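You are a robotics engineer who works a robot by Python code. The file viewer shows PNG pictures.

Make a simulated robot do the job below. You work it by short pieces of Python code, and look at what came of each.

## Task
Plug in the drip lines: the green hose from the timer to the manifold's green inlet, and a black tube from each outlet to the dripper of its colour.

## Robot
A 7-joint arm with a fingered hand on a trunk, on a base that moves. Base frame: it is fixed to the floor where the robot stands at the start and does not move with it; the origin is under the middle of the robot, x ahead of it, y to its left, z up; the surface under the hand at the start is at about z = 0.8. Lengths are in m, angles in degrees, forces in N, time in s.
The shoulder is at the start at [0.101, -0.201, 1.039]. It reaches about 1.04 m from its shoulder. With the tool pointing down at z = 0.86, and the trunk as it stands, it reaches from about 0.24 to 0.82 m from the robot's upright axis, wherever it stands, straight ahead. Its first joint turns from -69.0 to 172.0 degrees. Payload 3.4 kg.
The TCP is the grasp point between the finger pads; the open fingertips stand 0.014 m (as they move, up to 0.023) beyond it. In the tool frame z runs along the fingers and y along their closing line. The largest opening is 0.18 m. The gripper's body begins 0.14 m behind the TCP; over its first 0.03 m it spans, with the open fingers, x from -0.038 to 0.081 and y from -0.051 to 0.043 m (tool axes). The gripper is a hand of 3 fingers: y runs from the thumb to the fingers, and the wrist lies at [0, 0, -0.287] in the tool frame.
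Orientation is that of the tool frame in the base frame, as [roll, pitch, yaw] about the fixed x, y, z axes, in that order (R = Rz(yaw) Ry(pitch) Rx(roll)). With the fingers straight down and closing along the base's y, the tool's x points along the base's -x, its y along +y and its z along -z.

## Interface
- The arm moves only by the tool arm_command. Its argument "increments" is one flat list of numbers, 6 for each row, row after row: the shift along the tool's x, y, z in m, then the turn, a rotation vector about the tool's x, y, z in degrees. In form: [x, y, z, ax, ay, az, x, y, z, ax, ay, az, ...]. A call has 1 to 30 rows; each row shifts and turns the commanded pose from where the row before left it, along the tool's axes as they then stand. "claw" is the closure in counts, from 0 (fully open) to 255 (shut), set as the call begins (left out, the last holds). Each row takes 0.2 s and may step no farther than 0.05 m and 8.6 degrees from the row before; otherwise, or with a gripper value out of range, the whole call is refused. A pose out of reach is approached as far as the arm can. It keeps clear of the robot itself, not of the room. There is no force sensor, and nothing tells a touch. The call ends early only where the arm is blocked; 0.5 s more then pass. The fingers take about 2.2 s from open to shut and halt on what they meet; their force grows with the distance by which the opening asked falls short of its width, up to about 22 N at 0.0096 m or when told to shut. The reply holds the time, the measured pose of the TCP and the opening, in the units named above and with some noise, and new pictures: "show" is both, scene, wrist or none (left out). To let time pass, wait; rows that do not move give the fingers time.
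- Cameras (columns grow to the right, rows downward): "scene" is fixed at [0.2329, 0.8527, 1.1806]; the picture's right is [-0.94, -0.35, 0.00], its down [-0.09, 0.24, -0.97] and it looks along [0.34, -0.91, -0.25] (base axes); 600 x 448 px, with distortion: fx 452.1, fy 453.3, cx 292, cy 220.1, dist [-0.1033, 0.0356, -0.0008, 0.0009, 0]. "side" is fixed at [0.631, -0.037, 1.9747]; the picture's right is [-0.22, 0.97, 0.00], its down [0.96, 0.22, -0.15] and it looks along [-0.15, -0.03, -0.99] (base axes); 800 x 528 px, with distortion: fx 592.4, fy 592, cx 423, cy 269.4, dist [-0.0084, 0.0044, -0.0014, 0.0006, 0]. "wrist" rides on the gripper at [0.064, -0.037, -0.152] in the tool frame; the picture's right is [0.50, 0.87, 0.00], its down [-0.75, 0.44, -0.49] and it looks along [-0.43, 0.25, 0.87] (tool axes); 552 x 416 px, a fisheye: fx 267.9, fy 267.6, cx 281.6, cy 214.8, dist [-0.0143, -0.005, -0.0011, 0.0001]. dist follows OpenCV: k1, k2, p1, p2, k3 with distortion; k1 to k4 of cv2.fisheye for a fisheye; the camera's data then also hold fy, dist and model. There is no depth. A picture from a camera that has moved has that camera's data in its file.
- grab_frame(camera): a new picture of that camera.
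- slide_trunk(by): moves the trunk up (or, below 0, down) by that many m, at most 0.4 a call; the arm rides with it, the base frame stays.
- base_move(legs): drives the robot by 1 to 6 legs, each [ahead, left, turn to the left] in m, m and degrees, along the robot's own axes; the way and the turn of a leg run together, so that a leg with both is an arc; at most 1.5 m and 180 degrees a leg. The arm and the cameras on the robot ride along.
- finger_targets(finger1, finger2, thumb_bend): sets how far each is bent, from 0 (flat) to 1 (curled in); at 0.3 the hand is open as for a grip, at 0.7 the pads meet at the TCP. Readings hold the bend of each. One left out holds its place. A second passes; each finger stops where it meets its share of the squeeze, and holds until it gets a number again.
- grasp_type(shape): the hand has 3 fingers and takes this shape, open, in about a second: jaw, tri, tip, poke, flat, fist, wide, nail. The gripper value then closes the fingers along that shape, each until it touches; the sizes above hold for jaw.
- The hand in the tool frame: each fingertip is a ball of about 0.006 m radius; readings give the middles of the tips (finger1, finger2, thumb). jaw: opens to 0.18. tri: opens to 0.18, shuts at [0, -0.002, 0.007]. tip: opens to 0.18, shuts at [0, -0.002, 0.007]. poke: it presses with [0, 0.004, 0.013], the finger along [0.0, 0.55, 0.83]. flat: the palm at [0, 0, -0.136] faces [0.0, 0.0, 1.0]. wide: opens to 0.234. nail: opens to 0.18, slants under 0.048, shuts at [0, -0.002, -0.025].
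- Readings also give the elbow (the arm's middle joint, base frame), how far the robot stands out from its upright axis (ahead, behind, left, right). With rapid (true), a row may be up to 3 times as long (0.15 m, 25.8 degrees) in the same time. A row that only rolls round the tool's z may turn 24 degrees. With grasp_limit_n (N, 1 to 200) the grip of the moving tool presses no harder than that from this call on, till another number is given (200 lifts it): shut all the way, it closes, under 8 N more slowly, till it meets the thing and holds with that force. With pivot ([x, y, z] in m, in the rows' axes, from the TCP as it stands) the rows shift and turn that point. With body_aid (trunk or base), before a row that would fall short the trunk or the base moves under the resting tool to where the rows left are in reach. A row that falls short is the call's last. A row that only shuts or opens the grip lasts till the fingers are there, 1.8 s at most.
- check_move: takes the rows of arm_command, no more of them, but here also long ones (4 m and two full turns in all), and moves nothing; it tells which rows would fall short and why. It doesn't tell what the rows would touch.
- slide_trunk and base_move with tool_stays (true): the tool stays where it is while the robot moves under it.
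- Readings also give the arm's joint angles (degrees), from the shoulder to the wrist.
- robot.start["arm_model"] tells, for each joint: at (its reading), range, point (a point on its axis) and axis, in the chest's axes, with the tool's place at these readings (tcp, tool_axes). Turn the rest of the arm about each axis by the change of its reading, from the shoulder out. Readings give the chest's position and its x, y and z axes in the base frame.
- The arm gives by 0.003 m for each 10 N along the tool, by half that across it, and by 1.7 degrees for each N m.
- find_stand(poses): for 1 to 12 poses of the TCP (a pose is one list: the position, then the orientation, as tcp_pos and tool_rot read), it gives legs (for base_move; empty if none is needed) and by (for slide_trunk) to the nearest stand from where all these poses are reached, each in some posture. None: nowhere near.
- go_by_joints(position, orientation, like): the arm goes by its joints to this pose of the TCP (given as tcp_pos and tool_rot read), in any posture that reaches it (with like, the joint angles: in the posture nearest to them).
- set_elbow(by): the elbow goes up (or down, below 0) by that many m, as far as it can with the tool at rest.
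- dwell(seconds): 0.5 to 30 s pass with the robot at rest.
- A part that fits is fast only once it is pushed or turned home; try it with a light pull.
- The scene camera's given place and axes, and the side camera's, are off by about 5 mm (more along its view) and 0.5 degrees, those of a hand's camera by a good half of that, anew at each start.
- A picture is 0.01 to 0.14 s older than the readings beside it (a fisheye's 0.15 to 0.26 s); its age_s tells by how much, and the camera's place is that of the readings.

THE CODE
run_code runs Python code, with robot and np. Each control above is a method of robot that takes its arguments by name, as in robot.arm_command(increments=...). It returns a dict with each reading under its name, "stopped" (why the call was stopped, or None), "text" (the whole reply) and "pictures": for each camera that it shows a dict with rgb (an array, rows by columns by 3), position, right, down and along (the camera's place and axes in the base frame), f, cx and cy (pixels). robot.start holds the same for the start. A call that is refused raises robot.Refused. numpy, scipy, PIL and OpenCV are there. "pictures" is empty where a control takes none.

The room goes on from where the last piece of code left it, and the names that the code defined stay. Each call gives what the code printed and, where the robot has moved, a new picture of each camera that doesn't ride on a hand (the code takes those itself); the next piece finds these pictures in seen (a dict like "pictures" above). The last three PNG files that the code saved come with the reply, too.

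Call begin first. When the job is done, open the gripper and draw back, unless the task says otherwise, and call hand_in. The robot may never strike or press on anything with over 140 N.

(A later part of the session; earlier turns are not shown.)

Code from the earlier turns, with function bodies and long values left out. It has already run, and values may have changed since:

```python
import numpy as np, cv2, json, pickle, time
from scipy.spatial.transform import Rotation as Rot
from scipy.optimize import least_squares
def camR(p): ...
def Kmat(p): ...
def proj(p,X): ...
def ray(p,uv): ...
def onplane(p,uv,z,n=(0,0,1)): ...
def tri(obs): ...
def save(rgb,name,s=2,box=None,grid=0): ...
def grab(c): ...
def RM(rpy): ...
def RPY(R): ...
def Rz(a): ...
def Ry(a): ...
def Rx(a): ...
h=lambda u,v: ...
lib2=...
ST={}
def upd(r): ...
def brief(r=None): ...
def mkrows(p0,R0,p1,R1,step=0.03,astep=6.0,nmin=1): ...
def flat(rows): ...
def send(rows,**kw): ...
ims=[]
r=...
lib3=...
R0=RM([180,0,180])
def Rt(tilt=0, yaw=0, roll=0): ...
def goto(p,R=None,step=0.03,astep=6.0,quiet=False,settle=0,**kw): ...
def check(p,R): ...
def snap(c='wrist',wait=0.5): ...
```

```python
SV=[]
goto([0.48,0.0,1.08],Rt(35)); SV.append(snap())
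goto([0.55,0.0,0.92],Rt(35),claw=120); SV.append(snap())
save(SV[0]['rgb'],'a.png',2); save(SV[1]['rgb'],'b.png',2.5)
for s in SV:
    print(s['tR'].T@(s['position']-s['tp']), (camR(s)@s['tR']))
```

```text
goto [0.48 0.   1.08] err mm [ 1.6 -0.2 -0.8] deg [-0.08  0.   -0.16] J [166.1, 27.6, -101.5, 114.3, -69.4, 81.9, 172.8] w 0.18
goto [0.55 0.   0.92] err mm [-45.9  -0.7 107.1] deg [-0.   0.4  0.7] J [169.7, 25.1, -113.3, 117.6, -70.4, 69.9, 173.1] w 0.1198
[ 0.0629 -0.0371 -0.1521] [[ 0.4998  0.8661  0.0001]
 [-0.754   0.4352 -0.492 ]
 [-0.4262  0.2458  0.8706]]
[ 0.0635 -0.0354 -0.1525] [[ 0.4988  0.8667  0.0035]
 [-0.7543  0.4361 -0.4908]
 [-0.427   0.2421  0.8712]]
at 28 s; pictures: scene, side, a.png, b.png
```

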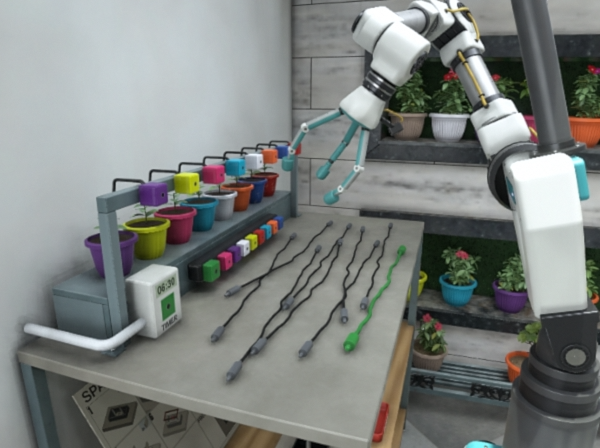

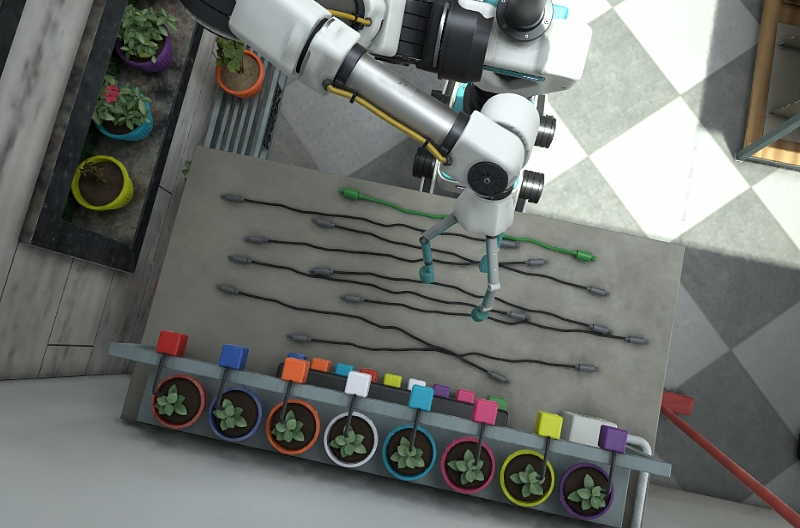

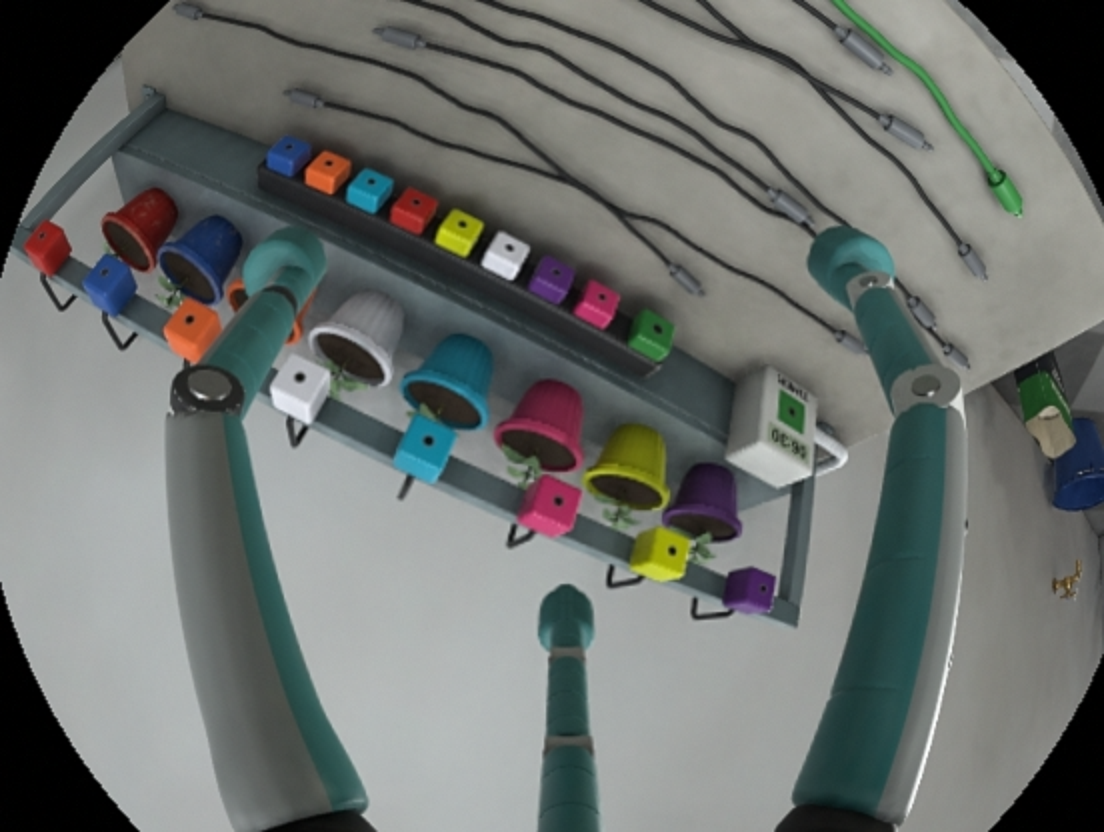

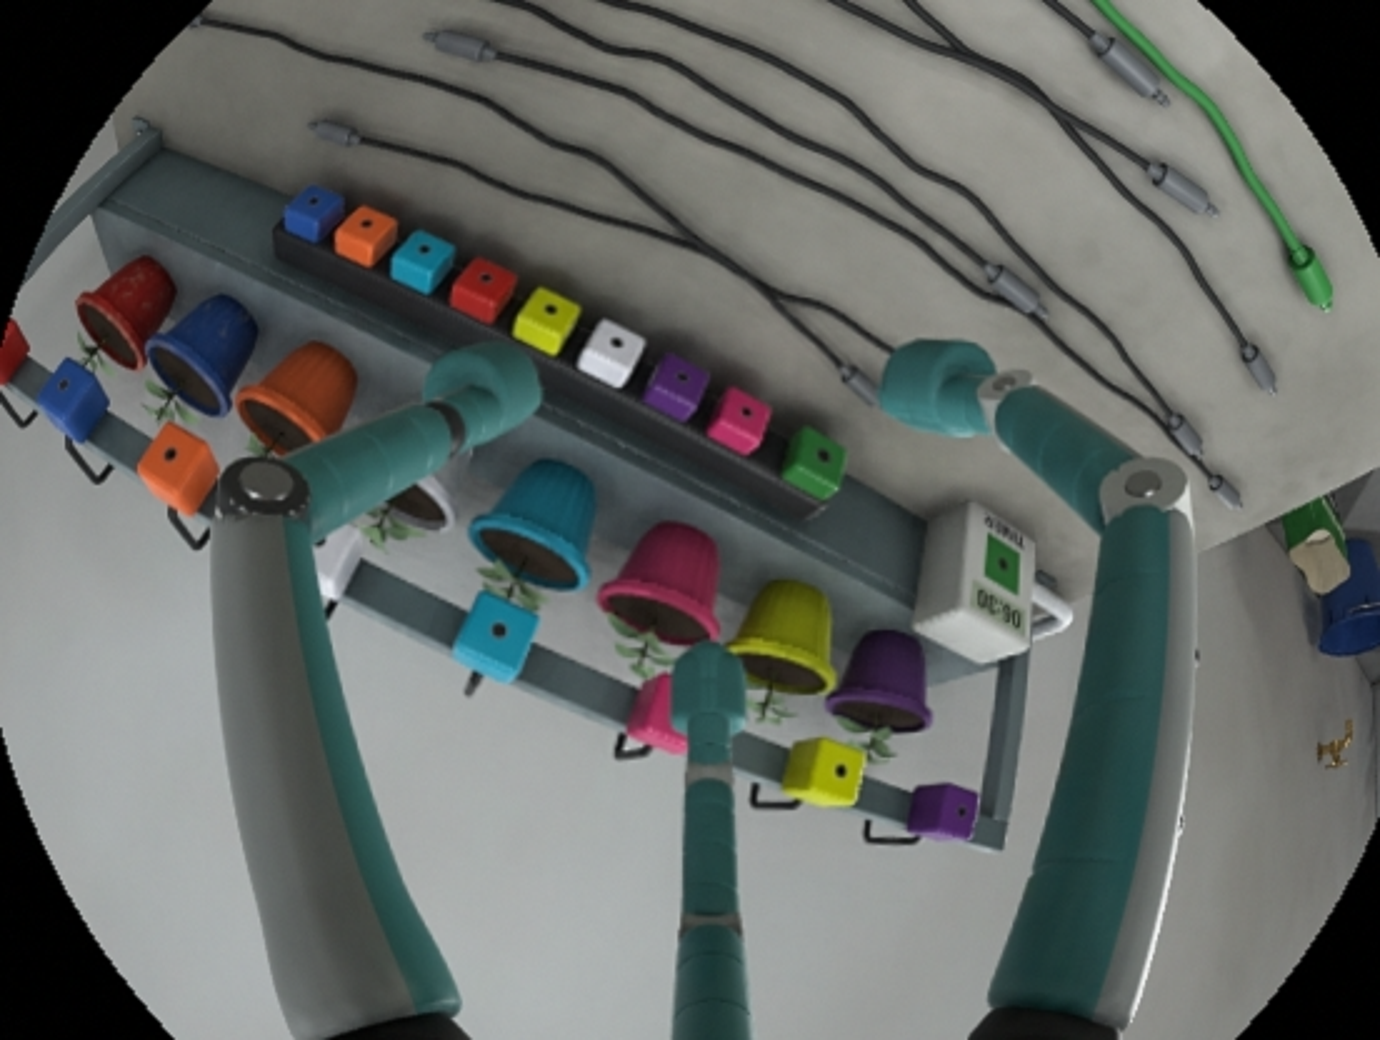

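```python
lib4 = r'''
AM=robot.start['arm_model']; QA=np.array(AM['at']); QR=np.array(AM['range']); PT=np.array(AM['point']); AX=np.array(AM['axis']); AX=AX/np.linalg.norm(AX,axis=1)[:,None]
TCP0=np.array(AM['tcp']); TA0=np.array(AM['tool_axes']).T
_u,_s,_v=np.linalg.svd(TA0); TA0=_u@_v
def chest(r=None):
    r=r or ST['r']; return np.array(r['chest position']),np.array(r['chest axes']).T
def fk(q,ch=None,pts=False):
    cp,cR=ch or chest()
    R=np.eye(3); t=np.zeros(3); P=[]
    for i in range(7):
        P.append(cp+cR@(R@PT[i]+t))
        Ri=Rot.from_rotvec(AX[i]*np.radians(q[i]-QA[i])).as_matrix()
        t=t+R@(PT[i]-Ri@PT[i]); R=R@Ri
    p=cp+cR@(R@TCP0+t); Rr=cR@R@TA0
    return (p,Rr,np.array(P)) if pts else (p,Rr)
def ik(p,R,q0,ch=None,w=0.0005,marg=2):
    ch=ch or chest(); mid=QR.mean(1); half=(QR[:,1]-QR[:,0])/2
    def f(q):
        pp,RR=fk(q,ch)
        return np.r_[pp-p,0.3*Rot.from_matrix(RR@R.T).as_rotvec(),w*10*((q-mid)/half)**3]
    r=least_squares(f,np.clip(q0,QR[:,0]+marg+.1,QR[:,1]-marg-.1),bounds=(QR[:,0]+marg,QR[:,1]-marg),x_scale=50)
    return r.x,np.linalg.norm(r.fun[:6])
'''
open('lib4.py','w').write(lib4); exec(lib4)
print(ST['r']['text'])
print(fk(ST['r']['joint angles'],pts=True))
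goto([0.48,0.0,1.10],Rt(20))
r=upd(robot.slide_trunk(by=0.2)) if False else None
print(robot.check_move(increments=[0,0,0.001,0,0,0])['text'])
```

```text
time: 28.2
tcp_pos: [0.5039, -0.0004, 1.0271]
tool_rot: [-180.0, 34.6, -179.3]
width: 0.0954
shape: jaw
bend: [0.49, 0.49, 0.49]
fingertips: [[0.0455, 0.0261, 0.0066], [-0.0465, 0.0263, 0.0066], [-0.0003, -0.0542, 0.0078]]
joint angles: [169.7, 25.0, -113.2, 117.6, -70.3, 69.9, 173.2]
elbow: [0.2716, -0.3374, 1.3606]
trunk travel left (down, up): [-0.15, 0.392]
robot x, y, heading: [-0.0016, -0.0028, -0.0]
stands out: [0.556, 0.256, 0.239, 0.416]
chest position: [0.0861, -0.0023, 1.044]
chest axes: [[0.961, 0.0008, -0.2764], [0.0, 1.0, 0.0028], [0.2764, -0.0027, 0.961]]
(array([0.5001, 0.0035, 1.0322]), array([[-0.8197, -0.0081,  0.5727],
       [-0.0086,  1.    ,  0.0019],
       [-0.5727, -0.0034, -0.8197]]), array([[ 0.1008, -0.1256,  1.0394],
       [ 0.1009, -0.2005,  1.0394],
       [ 0.1468, -0.2493,  1.1334],
       [ 0.2711, -0.3365,  1.3582],
       [ 0.322 , -0.2299,  1.3588],
       [ 0.3357,  0.0029,  1.2677],
       [ 0.3672,  0.003 ,  1.2226]]))
goto [0.48 0.   1.1 ] err mm [ 0.1 -0.6  1.6] deg [-0.19 -0.    0.03] J [160.5, 26.5, -100.2, 100.7, -58.9, 90.8, 161.3] w 0.0951
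every row is in reach
fingertips at the last pose, as now bent (base frame): [[0.44, 0.027, 1.078], [0.528, 0.026, 1.111], [0.484, -0.055, 1.095]]
at 29 s; pictures: scene, side
```

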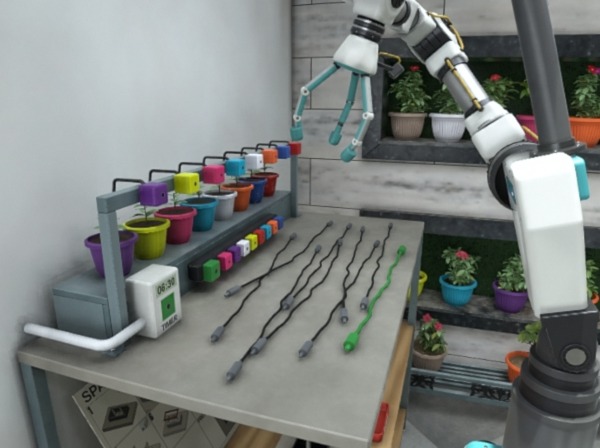

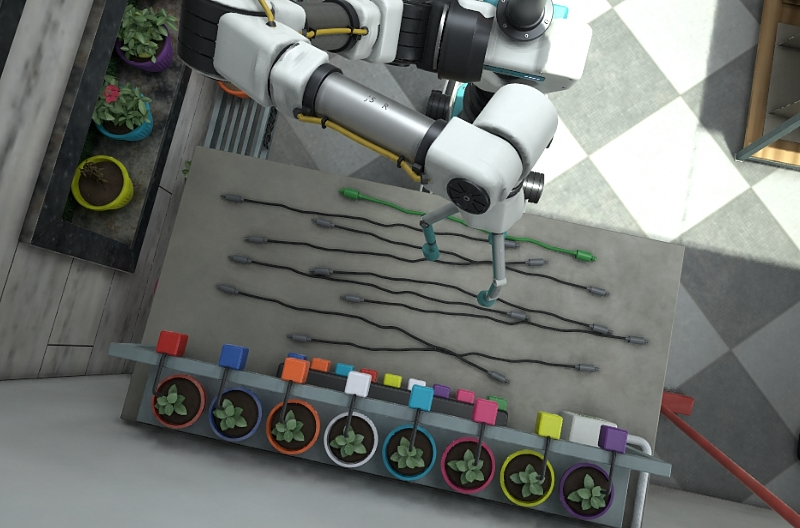

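```python
r=upd(robot.slide_trunk(by=0.27)); print(r['text'])
ch=chest()
def rep(ch,q0,poses):
    for p,R in poses:
        q,e=ik(np.array(p),R,q0,ch); print(p,np.round(q),round(e,4),fk(q,ch,True)[2][3].round(2))
poses=[([0.65,-0.1,0.86],Rt(15)),([0.65,0.27,0.86],Rt(15)),([0.65,0.27,1.04],Rt(15)),([0.65,-0.41,1.04],Rt(15)),([0.36,0.23,0.82],Rt(0,90)),([0.5,0.36,0.82],Rt(0,90)),([0.4,-0.48,0.82],Rt(0,-90)),([0.35,-0.25,0.82],Rt(0,-90)),([0.59,-0.44,0.82],Rt(0,-90))]
for dy in [0,0.15]:
    c=(ch[0]+[0,dy,0],ch[1])
    print('dy',dy,'flip'); rep(c,np.array([120,40,-80,80,120,-90,-10]),poses)
    print('dy',dy,'noflip'); rep(c,np.array([120,40,-80,80,-60,90,150]),poses)
```

```text
time: 33.3
tcp_pos: [0.4815, -0.0009, 1.3716]
tool_rot: [-179.5, 20.0, -179.9]
width: 0.0951
shape: jaw
bend: [0.49, 0.49, 0.48]
fingertips: [[0.047, 0.0274, 0.007], [-0.0473, 0.0276, 0.0067], [0.0002, -0.0543, 0.0066]]
joint angles: [133.0, 24.3, -93.0, 89.5, -69.9, 96.9, 155.6]
elbow: [0.292, -0.3294, 1.5604]
trunk travel left (down, up): [-0.42, 0.122]
robot x, y, heading: [-0.0016, -0.0028, -0.0]
stands out: [0.542, 0.256, 0.239, 0.405]
chest position: [0.0062, -0.0035, 1.3116]
chest axes: [[0.9999, 0.0001, -0.0124], [0.0, 1.0, 0.0029], [0.0124, -0.0029, 0.9999]]
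dy 0 flip
[0.65, -0.1, 0.86] [ 69.  32. -90.  96.  57. -75. -22.] 0.0 [ 0.34 -0.38  1.19]
[0.65, 0.27, 0.86] [ 74. -21. -99.  46.  65. -71. -17.] 0.0113 [ 0.35 -0.03  1.21]
[0.65, 0.27, 1.04] [ 92. -21. -94.  51.  79. -83. -17.] 0.0003 [ 0.37 -0.04  1.32]
[0.65, -0.41, 1.04] [ 86.  62. -85.  97.  80. -79. -55.] 0.0 [ 0.23 -0.53  1.3 ]
[0.36, 0.23, 0.82] [  69.   -6. -103.   98.   67.  -82.  -73.] 0.0001 [ 0.37 -0.13  1.17]
[0.5, 0.36, 0.82] [ 67. -21. -96.  60.  68. -76. -96.] 0.0453 [ 0.34 -0.03  1.17]
[0.4, -0.48, 0.82] [ 33.  82. -61. 114.  71. -68.  34.] 0.0 [ 0.08 -0.58  1.25]
[0.35, -0.25, 0.82] [ 46.  68. -82. 136.  54. -79.  71.] 0.0001 [ 0.15 -0.55  1.19]
[0.59, -0.44, 0.82] [ 64.  56. -81.  81.  77. -75.  26.] 0.0 [ 0.24 -0.5   1.21]
dy 0 noflip
[0.65, -0.1, 0.86] [  74.   31.  -88.   75. -113.   70.  138.] 0.0001 [ 0.36 -0.37  1.21]
[0.65, 0.27, 0.86] [  71.  -21.  -76.   28. -128.   71.  140.] 0.0188 [ 0.35 -0.03  1.21]
[0.65, 0.27, 1.04] [  91.  -21.  -85.   30. -106.   82.  141.] 0.0076 [ 0.37 -0.03  1.32]
[0.65, -0.41, 1.04] [ 90.  61. -88.  74. -94.  77. 103.] 0.0 [ 0.24 -0.52  1.31]
[0.36, 0.23, 0.82] [  72.   -8. -100.   76. -107.   79.   87.] 0.0001 [ 0.38 -0.12  1.18]
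[0.5, 0.36, 0.82] [  66.  -21.  -83.   41. -116.   76.   62.] 0.0532 [ 0.34 -0.03  1.17]
[0.4, -0.48, 0.82] [ 105.   77. -145.   82.  -70.   51.  170.] 0.0505 [ 0.13 -0.57  1.31]
[0.35, -0.25, 0.82] [  95.   69. -145.   97.  -58.   37.  170.] 0.1465 [ 0.18 -0.55  1.3 ]
[0.59, -0.44, 0.82] [  94.   46. -145.   55.  -48.   53.  170.] 0.0184 [ 0.3  -0.47  1.3 ]
dy 0.15 flip
[0.65, -0.1, 0.86] [ 64.  47. -82.  98.  59. -72. -36.] 0.0 [ 0.28 -0.31  1.19]
[0.65, 0.27, 0.86] [ 72.   3. -94.  75.  59. -77. -13.] 0.0 [ 0.39 -0.04  1.19]
[0.65, 0.27, 1.04] [ 95.   5. -98.  84.  81. -80. -10.] 0.0 [ 0.41 -0.06  1.34]
[0.65, -0.41, 1.04] [ 84.  66. -80.  78.  83. -79. -78.] 0.0 [ 0.21 -0.39  1.29]
[0.36, 0.23, 0.82] [  71.   16. -106.  119.   63.  -81.  -72.] 0.0 [ 0.38 -0.13  1.18]
[0.5, 0.36, 0.82] [ 71.  -6. -98.  77.  72. -80. -94.] 0.0001 [0.38 0.02 1.18]
[0.4, -0.48, 0.82] [ 28.  84. -54.  93.  83. -65.   9.] 0.0 [ 0.07 -0.43  1.26]
[0.35, -0.25, 0.82] [ 25.  84. -59. 129.  62. -68.  49.] 0.0001 [ 0.07 -0.43  1.25]
[0.59, -0.44, 0.82] [ 63.  54. -75.  56.  81. -75.   1.] 0.0 [ 0.25 -0.35  1.2 ]
dy 0.15 noflip
[0.65, -0.1, 0.86] [  72.   46.  -85.   77. -109.   66.  123.] 0.0 [ 0.3  -0.31  1.22]
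[0.65, 0.27, 0.86] [  77.    1.  -92.   54. -113.   72.  146.] 0.0001 [ 0.4  -0.03  1.22]
[0.65, 0.27, 1.04] [ 96.   3. -97.  60. -95.  79. 148.] 0.0001 [ 0.41 -0.04  1.34]
[0.65, -0.41, 1.04] [ 88.  64. -85.  54. -90.  77.  80.] 0.0 [ 0.22 -0.38  1.31]
[0.36, 0.23, 0.82] [  75.   14. -104.   98. -108.   76.   89.] 0.0 [ 0.39 -0.11  1.2 ]
[0.5, 0.36, 0.82] [  73.   -8.  -96.   53. -102.   77.   64.] 0.0001 [0.38 0.04 1.19]
[0.4, -0.48, 0.82] [ 42.  83. -67.  70. -86.  64. 165.] 0.0001 [ 0.08 -0.43  1.26]
[0.35, -0.25, 0.82] [ 104.   82. -145.   93.  -72.   49.  170.] 0.0912 [ 0.1  -0.43  1.3 ]
[0.59, -0.44, 0.82] [ 68.  52. -84.  29. -87.  72. 156.] 0.0001 [ 0.27 -0.33  1.21]
at 33 s; pictures: scene, side
```

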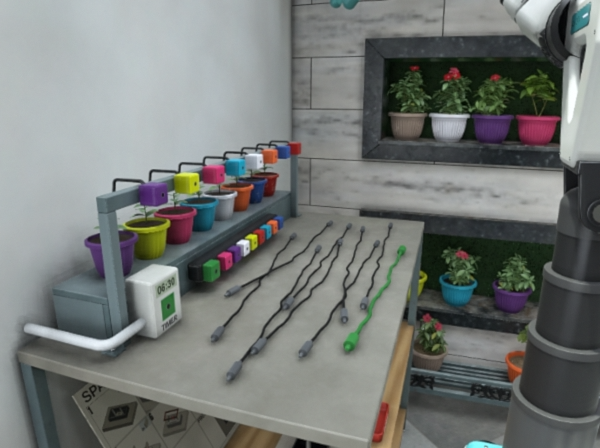

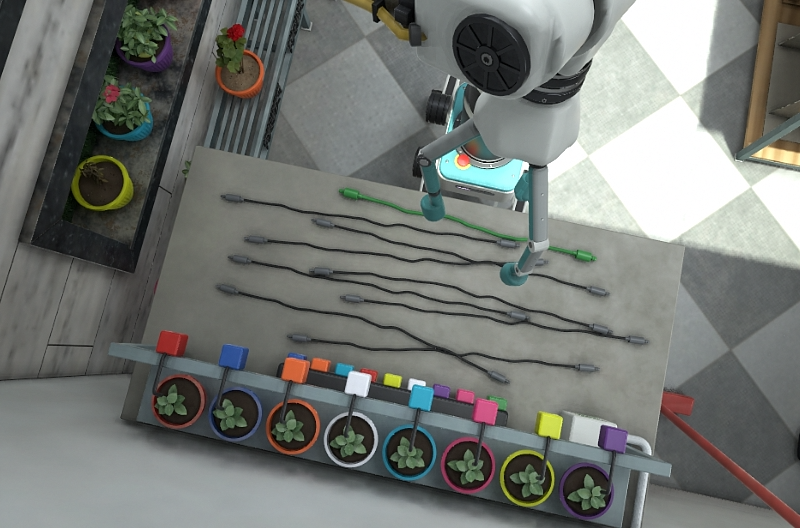

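```python
S1={c:grab(c) for c in ['scene','side']}
r=upd(robot.base_move(legs=[[0,0.15,0]])); print(r['text'])
q,e=ik(np.array([0.42,0.05,1.25]),Rt(15),np.array([110,30,-90,90,100,-90,-10])); print(q,e)
r=upd(robot.go_by_joints(position=[0.42,0.05,1.25],orientation=list(RPY(Rt(15))),like=[float(x) for x in q])); print(r['text'])
```

```text
time: 35.5
tcp_pos: [0.4806, 0.1417, 1.3708]
tool_rot: [-179.6, 20.1, 179.8]
width: 0.0951
shape: jaw
bend: [0.49, 0.49, 0.48]
fingertips: [[0.047, 0.0274, 0.007], [-0.0473, 0.0276, 0.0067], [0.0002, -0.0543, 0.0066]]
joint angles: [133.0, 27.4, -92.8, 91.5, -70.0, 96.9, 155.1]
elbow: [0.2876, -0.204, 1.5531]
trunk travel left (down, up): [-0.419, 0.123]
robot x, y, heading: [0.001, 0.1494, -0.0]
stands out: [0.542, 0.27, 0.25, 0.408]
chest position: [0.006, 0.156, 1.3123]
chest axes: [[0.9999, -0.0011, -0.0123], [0.001, 1.0, -0.0083], [0.0123, 0.0082, 0.9999]]
[128.2235  47.3737 -90.6695 135.6565 112.3104 -89.6102  -1.6965] 0.00012510117749131645
time: 40.9
tcp_pos: [0.4207, 0.0165, 1.2479]
tool_rot: [178.5, 14.8, 179.3]
width: 0.0951
shape: jaw
bend: [0.49, 0.49, 0.48]
fingertips: [[0.047, 0.0274, 0.007], [-0.0473, 0.0276, 0.0067], [0.0002, -0.0543, 0.0066]]
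joint angles: [126.7, 44.6, -88.5, 135.4, 112.2, -90.8, 1.3]
elbow: [0.2614, -0.3104, 1.4909]
trunk travel left (down, up): [-0.419, 0.123]
robot x, y, heading: [-0.0015, 0.1391, -0.1]
stands out: [0.485, 0.271, 0.258, 0.555]
chest position: [0.005, 0.107, 1.3127]
chest axes: [[0.9999, -0.0012, -0.0119], [0.0015, 0.9997, 0.0259], [0.0118, -0.0259, 0.9996]]
at 41 s; pictures: scene, side
```

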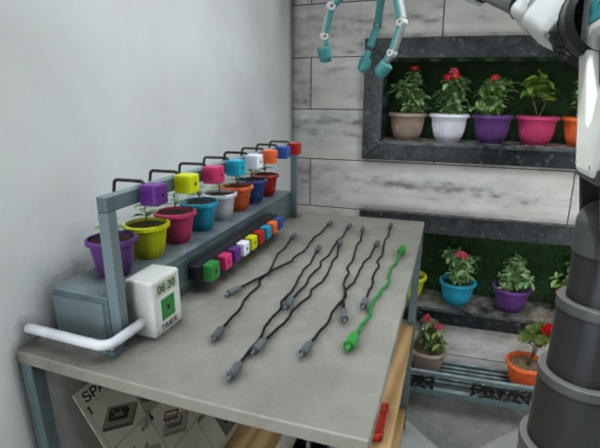

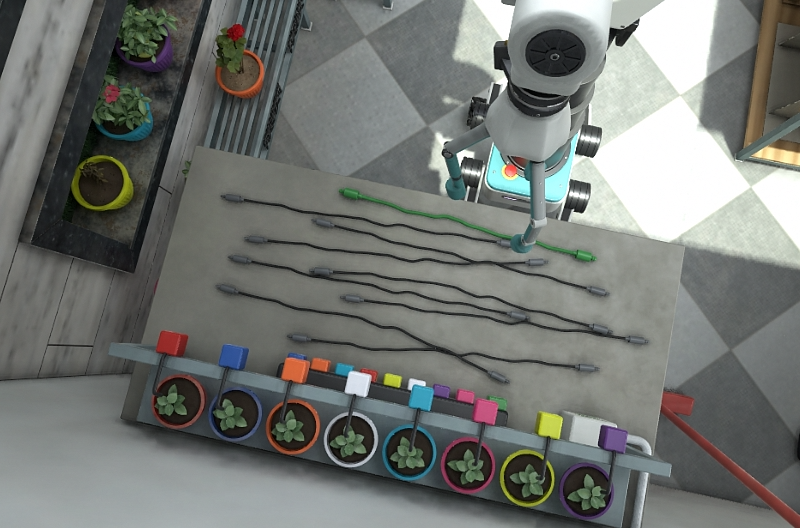

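```python
for i in range(10):
    r=upd(robot.dwell(seconds=0.5)); print(r['time'],r['tcp_pos'],r['tool_rot'],r['robot x, y, heading'],r['chest position'],r['chest axes'][2])
```

```text
41.4 [0.4203, 0.0759, 1.2523] [-179.0, 15.2, -179.8] [-0.0007, 0.1477, 0.1] [0.0051, 0.173, 1.3129] [0.0115, 0.0186, 0.9998]
41.9 [0.4208, 0.0438, 1.2485] [179.6, 14.9, 179.7] [-0.0007, 0.1462, -0.1] [0.0058, 0.1198, 1.3127] [0.0126, -0.0197, 0.9997]
42.4 [0.4209, 0.0396, 1.2504] [179.5, 15.0, 179.7] [0.0002, 0.1425, -0.0] [0.0056, 0.1439, 1.3137] [0.0113, 0.0002, 0.9999]
43.0 [0.4207, 0.075, 1.2511] [-179.1, 15.0, -179.6] [-0.0038, 0.1499, -0.1] [0.006, 0.1562, 1.3135] [0.0124, 0.0046, 0.9999]
43.5 [0.4195, 0.0192, 1.2471] [178.7, 15.0, 179.5] [0.0029, 0.1387, -0.0] [0.0049, 0.112, 1.3141] [0.0117, -0.0216, 0.9997]
44.0 [0.4192, 0.0783, 1.2518] [-179.0, 15.2, -179.7] [0.001, 0.1499, 0.0] [0.0058, 0.1734, 1.3127] [0.0117, 0.0173, 0.9998]
44.5 [0.4215, 0.0373, 1.2479] [179.3, 14.9, 179.6] [0.0046, 0.1478, -0.2] [0.007, 0.1168, 1.3136] [0.0124, -0.0217, 0.9997]
45.0 [0.4185, 0.0495, 1.25] [180.0, 15.0, 179.8] [0.0048, 0.1482, -0.2] [0.0045, 0.1517, 1.314] [0.0114, 0.0049, 0.9999]
45.5 [0.4202, 0.0687, 1.2495] [-179.4, 15.0, -179.8] [-0.0009, 0.1521, 0.1] [0.007, 0.1476, 1.313] [0.0125, -0.0013, 0.9999]
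46.0 [0.4207, 0.0239, 1.2494] [178.8, 14.9, 179.5] [0.0007, 0.1383, -0.1] [0.0049, 0.1182, 1.3148] [0.0115, -0.0166, 0.9998]
at 46 s; pictures: scene, side
```

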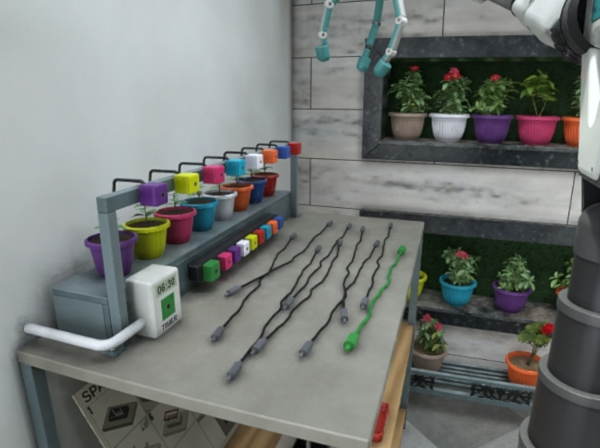

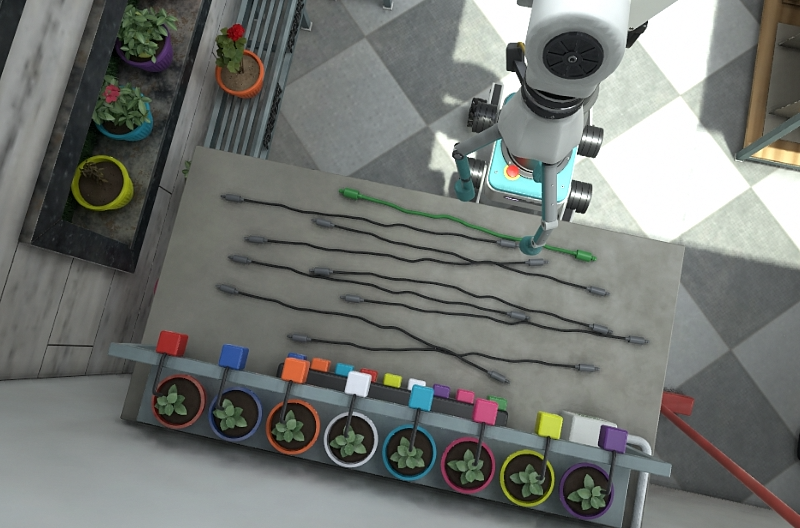

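```python
upd(robot.dwell(seconds=10))
for i in range(8):
    r=upd(robot.dwell(seconds=0.5)); print(r['time'],r['tcp_pos'],r['tool_rot'],r['robot x, y, heading'],r['chest position'],r['chest axes'][2],r['joint angles'])
```

```text
56.5 [0.4204, 0.0406, 1.2484] [179.5, 15.0, 179.7] [-0.0033, 0.147, -0.1] [0.006, 0.1292, 1.3132] [0.012, -0.0119, 0.9999] [126.8, 44.0, -88.5, 135.3, 112.2, -90.7, 1.6]
57.0 [0.42, 0.0544, 1.2496] [-179.9, 15.0, 179.9] [0.0009, 0.1432, 0.1] [0.0051, 0.1493, 1.3139] [0.0117, 0.0021, 0.9999] [126.8, 45.2, -88.5, 135.8, 112.2, -90.8, 0.9]
57.5 [0.4201, 0.0522, 1.2498] [179.9, 15.0, 179.9] [0.0008, 0.1431, 0.1] [0.0066, 0.1385, 1.3138] [0.0121, -0.0066, 0.9999] [126.9, 43.5, -88.5, 135.2, 112.3, -90.7, 1.9]
58.0 [0.4207, 0.0433, 1.2498] [179.8, 15.1, 179.8] [-0.0004, 0.1473, -0.2] [0.0054, 0.1385, 1.3139] [0.0117, -0.0047, 0.9999] [126.8, 45.2, -88.5, 135.7, 112.2, -90.8, 0.9]
58.6 [0.4207, 0.0579, 1.2496] [-179.6, 15.0, 179.9] [0.0041, 0.1487, -0.1] [0.0068, 0.1464, 1.3133] [0.012, -0.0003, 0.9999] [126.9, 44.0, -88.5, 135.3, 112.2, -90.7, 1.6]
59.1 [0.4213, 0.0422, 1.2495] [179.6, 15.0, 179.7] [-0.0005, 0.1433, -0.5] [0.0062, 0.1321, 1.3138] [0.0119, -0.0087, 0.9999] [126.8, 44.5, -88.5, 135.5, 112.2, -90.8, 1.3]
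59.6 [0.4202, 0.0548, 1.2489] [-179.9, 15.1, -179.9] [0.0015, 0.1494, -0.3] [0.0055, 0.1483, 1.3143] [0.0118, 0.0006, 0.9999] [126.8, 44.7, -88.5, 135.6, 112.2, -90.8, 1.2]
60.1 [0.4207, 0.0481, 1.2505] [179.8, 15.0, 179.9] [-0.0036, 0.1447, -0.1] [0.0064, 0.1368, 1.3143] [0.012, -0.0069, 0.9999] [126.8, 44.0, -88.5, 135.3, 112.2, -90.7, 1.6]
at 60 s; pictures: scene, side
```

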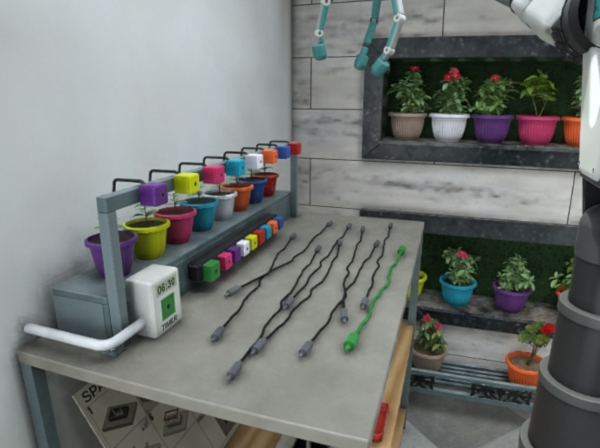

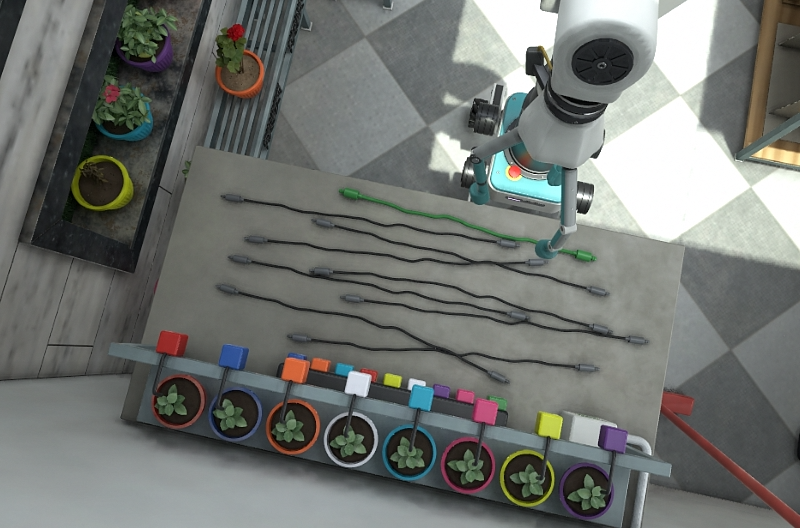

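```python
t0=time.time()
upd(robot.dwell(seconds=20))
r=upd(robot.slide_trunk(by=-0.14)); print(r['text'])
for i in range(6):
    r=upd(robot.dwell(seconds=0.5)); print(r['time'],r['tcp_pos'],r['tool_rot'],r['chest position'],r['chest axes'][2])
print(time.time()-t0)
rep(chest(),np.array([120,40,-80,80,120,-90,-10]),poses)
```

```text
time: 82.4
tcp_pos: [0.419, 0.0509, 1.1115]
tool_rot: [-179.9, 15.2, 180.0]
width: 0.0951
shape: jaw
bend: [0.49, 0.49, 0.48]
fingertips: [[0.047, 0.0274, 0.007], [-0.0473, 0.0276, 0.0067], [0.0002, -0.0543, 0.0066]]
joint angles: [109.7, 41.8, -62.4, 139.0, 110.9, -108.1, 10.2]
elbow: [0.338, -0.2924, 1.2678]
trunk travel left (down, up): [-0.279, 0.263]
robot x, y, heading: [-0.0033, 0.1451, -0.1]
stands out: [0.482, 0.28, 0.261, 0.521]
chest position: [0.0287, 0.1415, 1.1754]
chest axes: [[0.9959, -0.0007, -0.0904], [0.0011, 1.0, 0.0037], [0.0904, -0.0038, 0.9959]]
82.9 [0.4194, 0.0499, 1.11] [-179.9, 15.1, 180.0] [0.03, 0.1412, 1.1754] [0.092, -0.0038, 0.9958]
83.5 [0.4197, 0.0499, 1.1097] [-179.9, 15.1, 180.0] [0.0302, 0.1412, 1.1754] [0.0922, -0.0039, 0.9957]
84.0 [0.4197, 0.05, 1.1097] [-179.9, 15.1, 180.0] [0.0302, 0.1411, 1.1754] [0.0922, -0.0039, 0.9957]
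84.5 [0.4196, 0.05, 1.1096] [-179.9, 15.1, 180.0] [0.0302, 0.1411, 1.1754] [0.0922, -0.0039, 0.9957]
85.0 [0.4197, 0.05, 1.1096] [-179.9, 15.1, 180.0] [0.0302, 0.1412, 1.1754] [0.0922, -0.0039, 0.9957]
85.5 [0.4197, 0.05, 1.1096] [-179.9, 15.1, 180.0] [0.0302, 0.1412, 1.1754] [0.0922, -0.0039, 0.9957]
14.368614435195923
[0.65, -0.1, 0.86] [ 89.  53. -90. 110.  72. -79. -31.] 0.0 [ 0.3  -0.35  1.15]
[0.65, 0.27, 0.86] [ 96.   6. -99.  88.  76. -80.  -6.] 0.0 [ 0.43 -0.07  1.17]
[0.65, 0.27, 1.04] [115.   5. -96.  84.  95. -85. -11.] 0.0001 [ 0.41 -0.06  1.3 ]
[0.65, -0.41, 1.04] [109.  67. -89.  80.  90. -91. -76.] 0.0 [ 0.22 -0.4   1.22]
[0.36, 0.23, 0.82] [  98.   15. -104.  131.   83.  -78.  -64.] 0.0001 [ 0.43 -0.12  1.19]
[0.5, 0.36, 0.82] [ 93.  -4. -98.  90.  88. -82. -86.] 0.0001 [0.43 0.   1.16]
[0.4, -0.48, 0.82] [ 16. 102. -32. 105.  97. -67.   9.] 0.0 [ 0.06 -0.44  1.24]
[0.35, -0.25, 0.82] [  8. 105. -25. 142.  82. -65.  50.] 0.0003 [ 0.07 -0.43  1.26]
[0.59, -0.44, 0.82] [ 85.  66. -85.  75.  87. -84.   9.] 0.0 [ 0.23 -0.4   1.14]
at 85 s; pictures: scene, side
```

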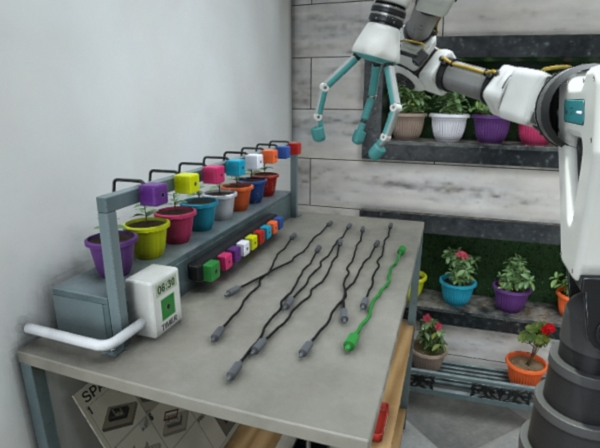

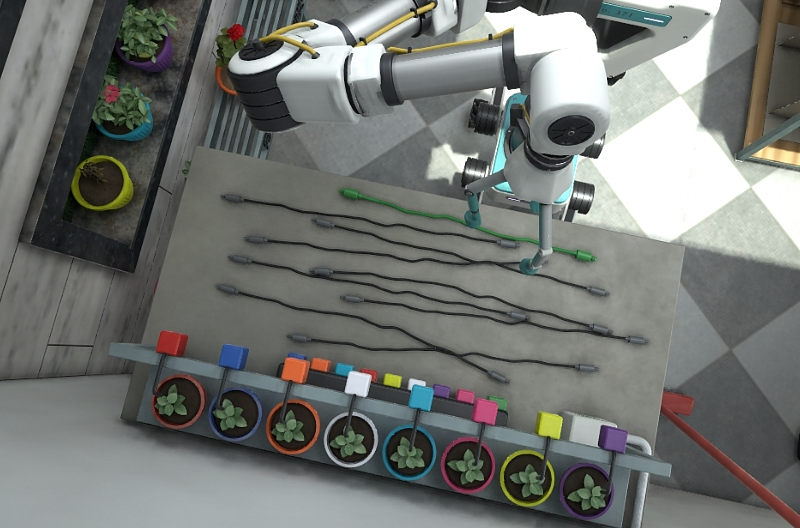

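```python
lib5 = r'''
def mkrows(p0,R0_,p1,R1,step=0.03,astep=6.0,nmin=1):
    # smooth (half-cosine) profile; step/astep are the peak per-row sizes
    p1=np.array(p1,float); rv=Rot.from_matrix(R0_.T@R1).as_rotvec()
    n=max(nmin,int(np.ceil(1.57*np.linalg.norm(p1-p0)/step)),int(np.ceil(1.57*np.degrees(np.linalg.norm(rv))/astep)))
    s=(1-np.cos(np.pi*np.arange(n+1)/n))/2; rows=[]
    for i in range(n):
        R=R0_@Rot.from_rotvec(rv*s[i]).as_matrix(); d=s[i+1]-s[i]
        rows.append(list(R.T@((p1-p0)*d))+list(np.degrees(rv*d)))
    return rows
def send(rows,**kw):
    r=None
    for i in range(0,len(rows),30):
        r=upd(robot.arm_command(increments=flat(rows[i:i+30]),**kw))
        first=r['text'].split('time:')[0].strip()
        if r['stopped'] or first: print('NOTE',r['stopped'],first)
        if r['stopped']: break
    return r
def still(tol=0.0003,nmax=30):
    for i in range(nmax):
        p=ST['p'].copy(); upd(robot.dwell(seconds=0.5))
        if np.linalg.norm(ST['p']-p)<tol: return i
    print('not still'); return nmax
def snap(c='wrist',wait=True):
    if wait: still()
    p=dict(grab(c)); p['tp']=ST['p'].copy(); p['tR']=ST['R'].copy(); p['tips']=np.array(ST['r']['fingertips']); p['J']=ST['r']['joint angles']; return p
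def mosaic(ims,ncol,name,s=1):
    ims=[np.array(i) for i in ims]
    while len(ims)%ncol: ims.append(np.zeros_like(ims[0]))
    save(np.vstack([np.hstack(ims[k:k+ncol]) for k in range(0,len(ims),ncol)]),name,s)
'''
open('lib5.py','w').write(lib5); exec(lib5)
SV=[]
for p,R in [([0.55,0.25,1.06],Rt(35)),([0.57,0.25,0.91],Rt(35)),([0.57,0.08,0.91],Rt(35)),([0.57,-0.08,0.91],Rt(35)),([0.57,-0.24,0.91],Rt(35)),([0.57,-0.36,1.06],Rt(35))]:
    goto(p,R); t=ST['r']['time']; SV.append(snap()); print(ST['r']['time']-t, ST['p'], ST['r']['elbow'])
mosaic([s['rgb'] for s in SV],3,'a.png',1)
save(SV[2]['rgb'],'b.png',2.5)
```

```text
goto [0.55 0.25 1.06] err mm [ 0.4 -1.   0.1] deg [ 0.33 -0.   -0.07] J [114.5, 13.9, -90.9, 123.0, 74.2, -94.3, 18.7] w 0.0951
1.0 [0.5501 0.2493 1.0602] [0.4112, -0.117, 1.2903]
goto [0.57 0.25 0.91] err mm [-0.4  0.4 -2.2] deg [-0.08 -0.1  -0.06] J [102.3, 12.5, -105.3, 121.8, 55.4, -88.0, 23.7] w 0.0951
0.5 [0.5694 0.2504 0.908 ] [0.4296, -0.1092, 1.2075]
goto [0.57 0.08 0.91] err mm [ 0.1 -0.4  2.4] deg [0.08 0.4  0.26] J [102.6, 39.4, -109.8, 136.6, 48.2, -82.1, 13.9] w 0.0951
0.5 [0.5702 0.0797 0.9124] [0.3616, -0.2765, 1.2049]
goto [ 0.57 -0.08  0.91] err mm [ 0.1 -0.4  0.4] deg [-0.16 -0.2   0.08] J [101.8, 65.9, -112.0, 140.6, 43.4, -72.0, -5.3] w 0.0951
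0.5 [ 0.57   -0.0805  0.9103] [0.2289, -0.3934, 1.1881]
goto [ 0.57 -0.24  0.91] err mm [0.  1.1 0.2] deg [-0.08 -0.1  -0.46] J [101.2, 86.6, -108.3, 134.3, 51.7, -60.2, -31.2] w 0.0951
0.5 [ 0.5701 -0.2389  0.9103] [0.1004, -0.4385, 1.1758]
goto [ 0.57 -0.36  1.06] err mm [-1.6 -1.2 -0.6] deg [ 0.08 -0.1   0.16] J [112.7, 91.8, -89.8, 121.0, 81.3, -75.0, -60.0] w 0.0951
0.5 [ 0.5686 -0.361   1.0594] [0.0643, -0.4416, 1.1824]
at 104 s; pictures: scene, side, a.png, b.png
```

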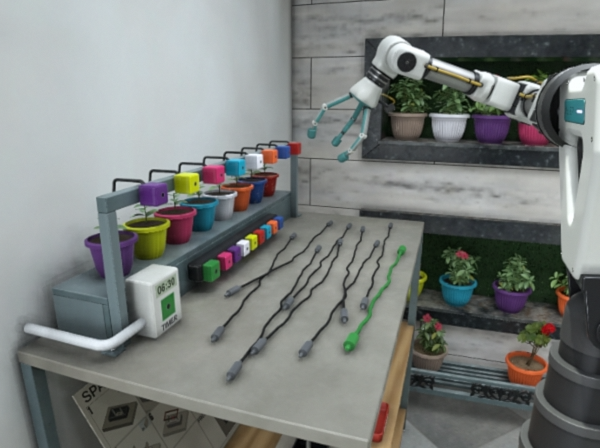

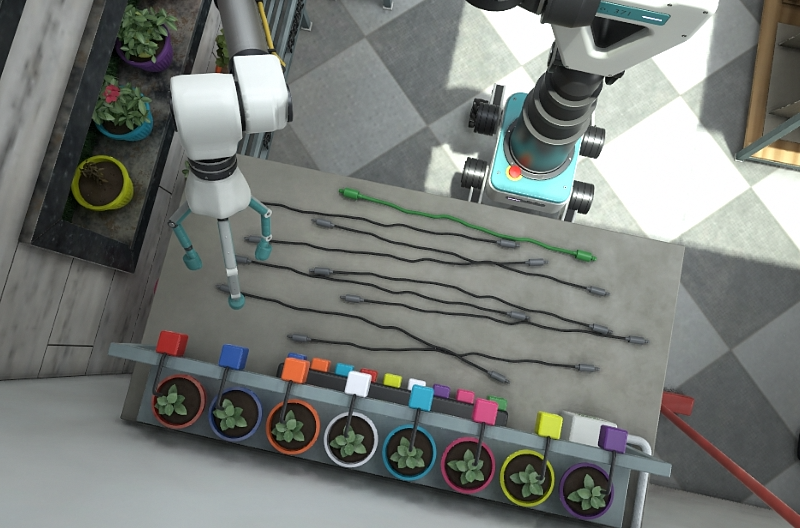

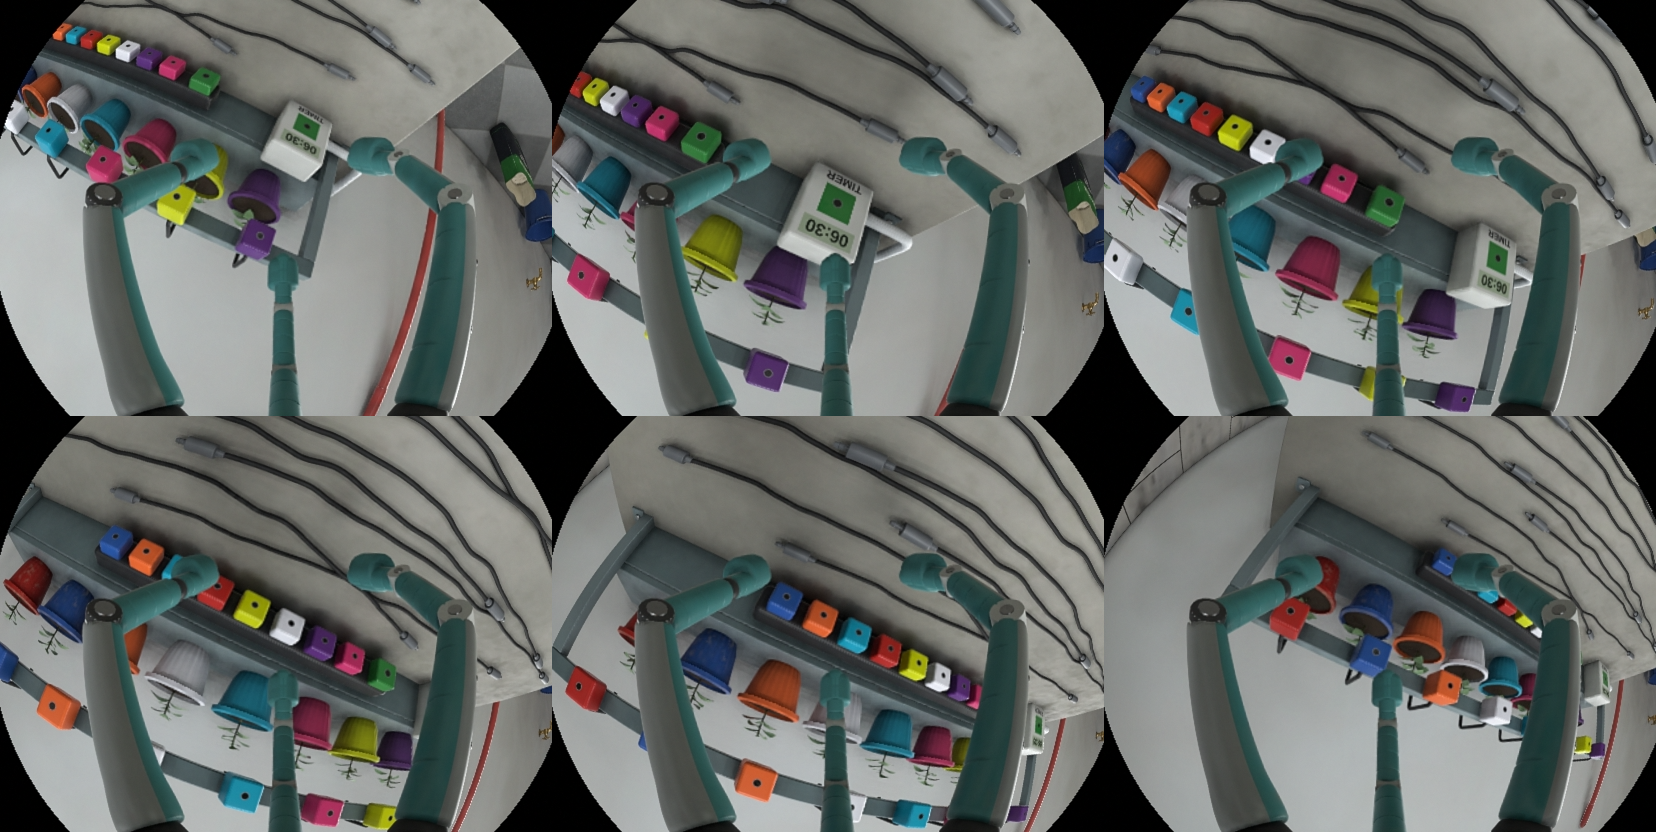

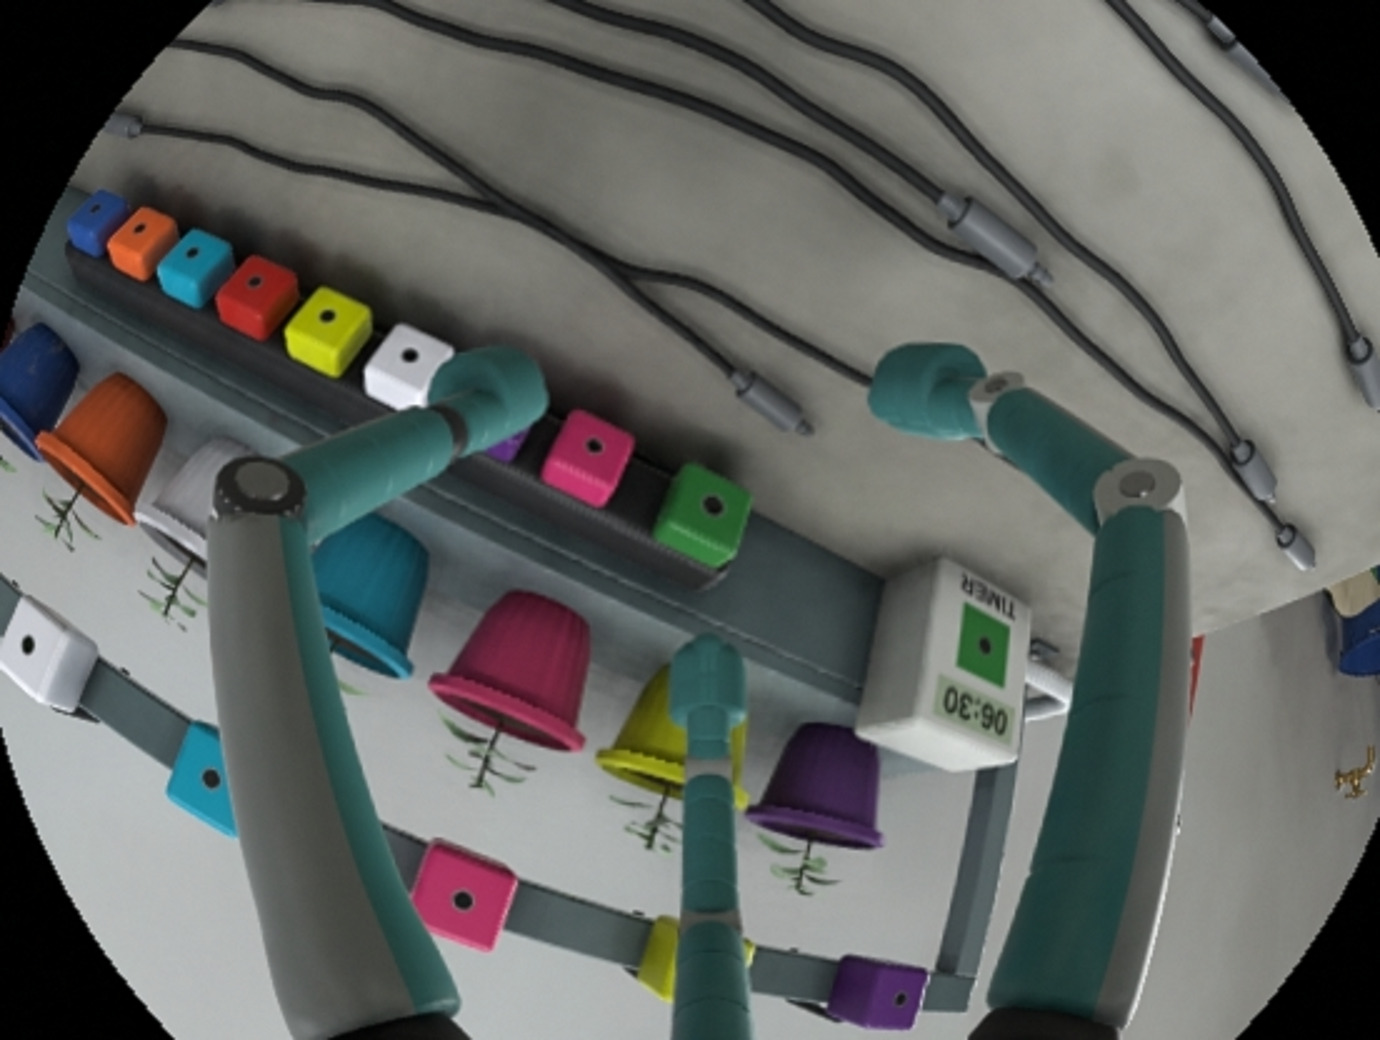

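```python
for p,R in [([0.57,-0.2,1.06],Rt(45,-20)),([0.57,-0.05,1.06],Rt(45,25)),([0.57,0.12,1.06],Rt(20,-30)),([0.55,0.1,0.90],Rt(10,40)),([0.55,-0.1,0.90],Rt(10,-40)),([0.56,-0.16,0.89],Rt(30,20))]:
    goto(p,R); SV.append(snap())
for s in SV:
    print((s['tR'].T@(s['position']-s['tp'])*1000).round(1), np.degrees(Rot.from_matrix((camR(s)@s['tR'])@(camR(SV[0])@SV[0]['tR']).T).as_rotvec()).round(2))
mosaic([s['rgb'] for s in SV[6:]],3,'a.png',1)
pickle.dump(SV,open('SV.pkl','wb'))
```

```text
goto [ 0.57 -0.2   1.06] err mm [1.2 0.4 0.9] deg [0.24 0.23 0.14] J [103.5, 75.6, -90.9, 142.8, 52.4, -90.1, -4.0] w 0.0951
goto [ 0.57 -0.05  1.06] err mm [-0.1  1.7 -0.9] deg [-0.41  0.03  0.05] J [44.8, 49.3, -18.4, 142.8, 59.9, -97.1, -55.1] w 0.0951
goto [0.57 0.12 1.06] err mm [-0.1 -1.8  1.7] deg [-0.1  -0.17 -0.1 ] J [102.5, 22.8, -76.4, 114.5, 85.2, -112.5, 28.4] w 0.0951
goto [0.55 0.1  0.9 ] err mm [-0.6 -0.5 -1.5] deg [0.01 0.14 0.12] J [93.5, 38.3, -89.0, 121.2, 82.4, -83.5, -46.9] w 0.0951
goto [ 0.55 -0.1   0.9 ] err mm [0.1 0.8 1. ] deg [ 0.2   0.09 -0.08] J [92.1, 55.9, -88.3, 124.2, 78.8, -93.6, 17.9] w 0.0951
goto [ 0.56 -0.16  0.89] err mm [ 1.2 -1.1 -0.7] deg [-0.16 -0.06 -0.  ] J [83.7, 81.0, -89.9, 133.6, 62.5, -59.1, -51.0] w 0.0951
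[  65.5  -37.  -152. ] [0. 0. 0.]
[  64.5  -36.4 -153.3] [-0.05 -0.02  0.13]
[  64.1  -36.  -150.7] [-0.09  0.24  0.14]
[  64.7  -34.7 -150.8] [-0.03  0.05  0.21]
[  64.5  -37.2 -151.7] [ 0.07 -0.08  0.14]
[  62.3  -36.5 -150.5] [0.05 0.   0.08]
[  64.2  -36.  -150.1] [0.01 0.09 0.16]
[  66.2  -38.5 -151.8] [0.15 0.01 0.07]
[  63.3  -36.7 -148.5] [-0.05 -0.06  0.19]
[  62.9  -37.6 -150.8] [-0.03  0.06  0.03]
[  64.4  -37.6 -149.7] [0.08 0.1  0.11]
[  64.4  -37.7 -151.1] [ 0.05 -0.02 -0.01]
at 130 s; pictures: scene, side, a.png
```

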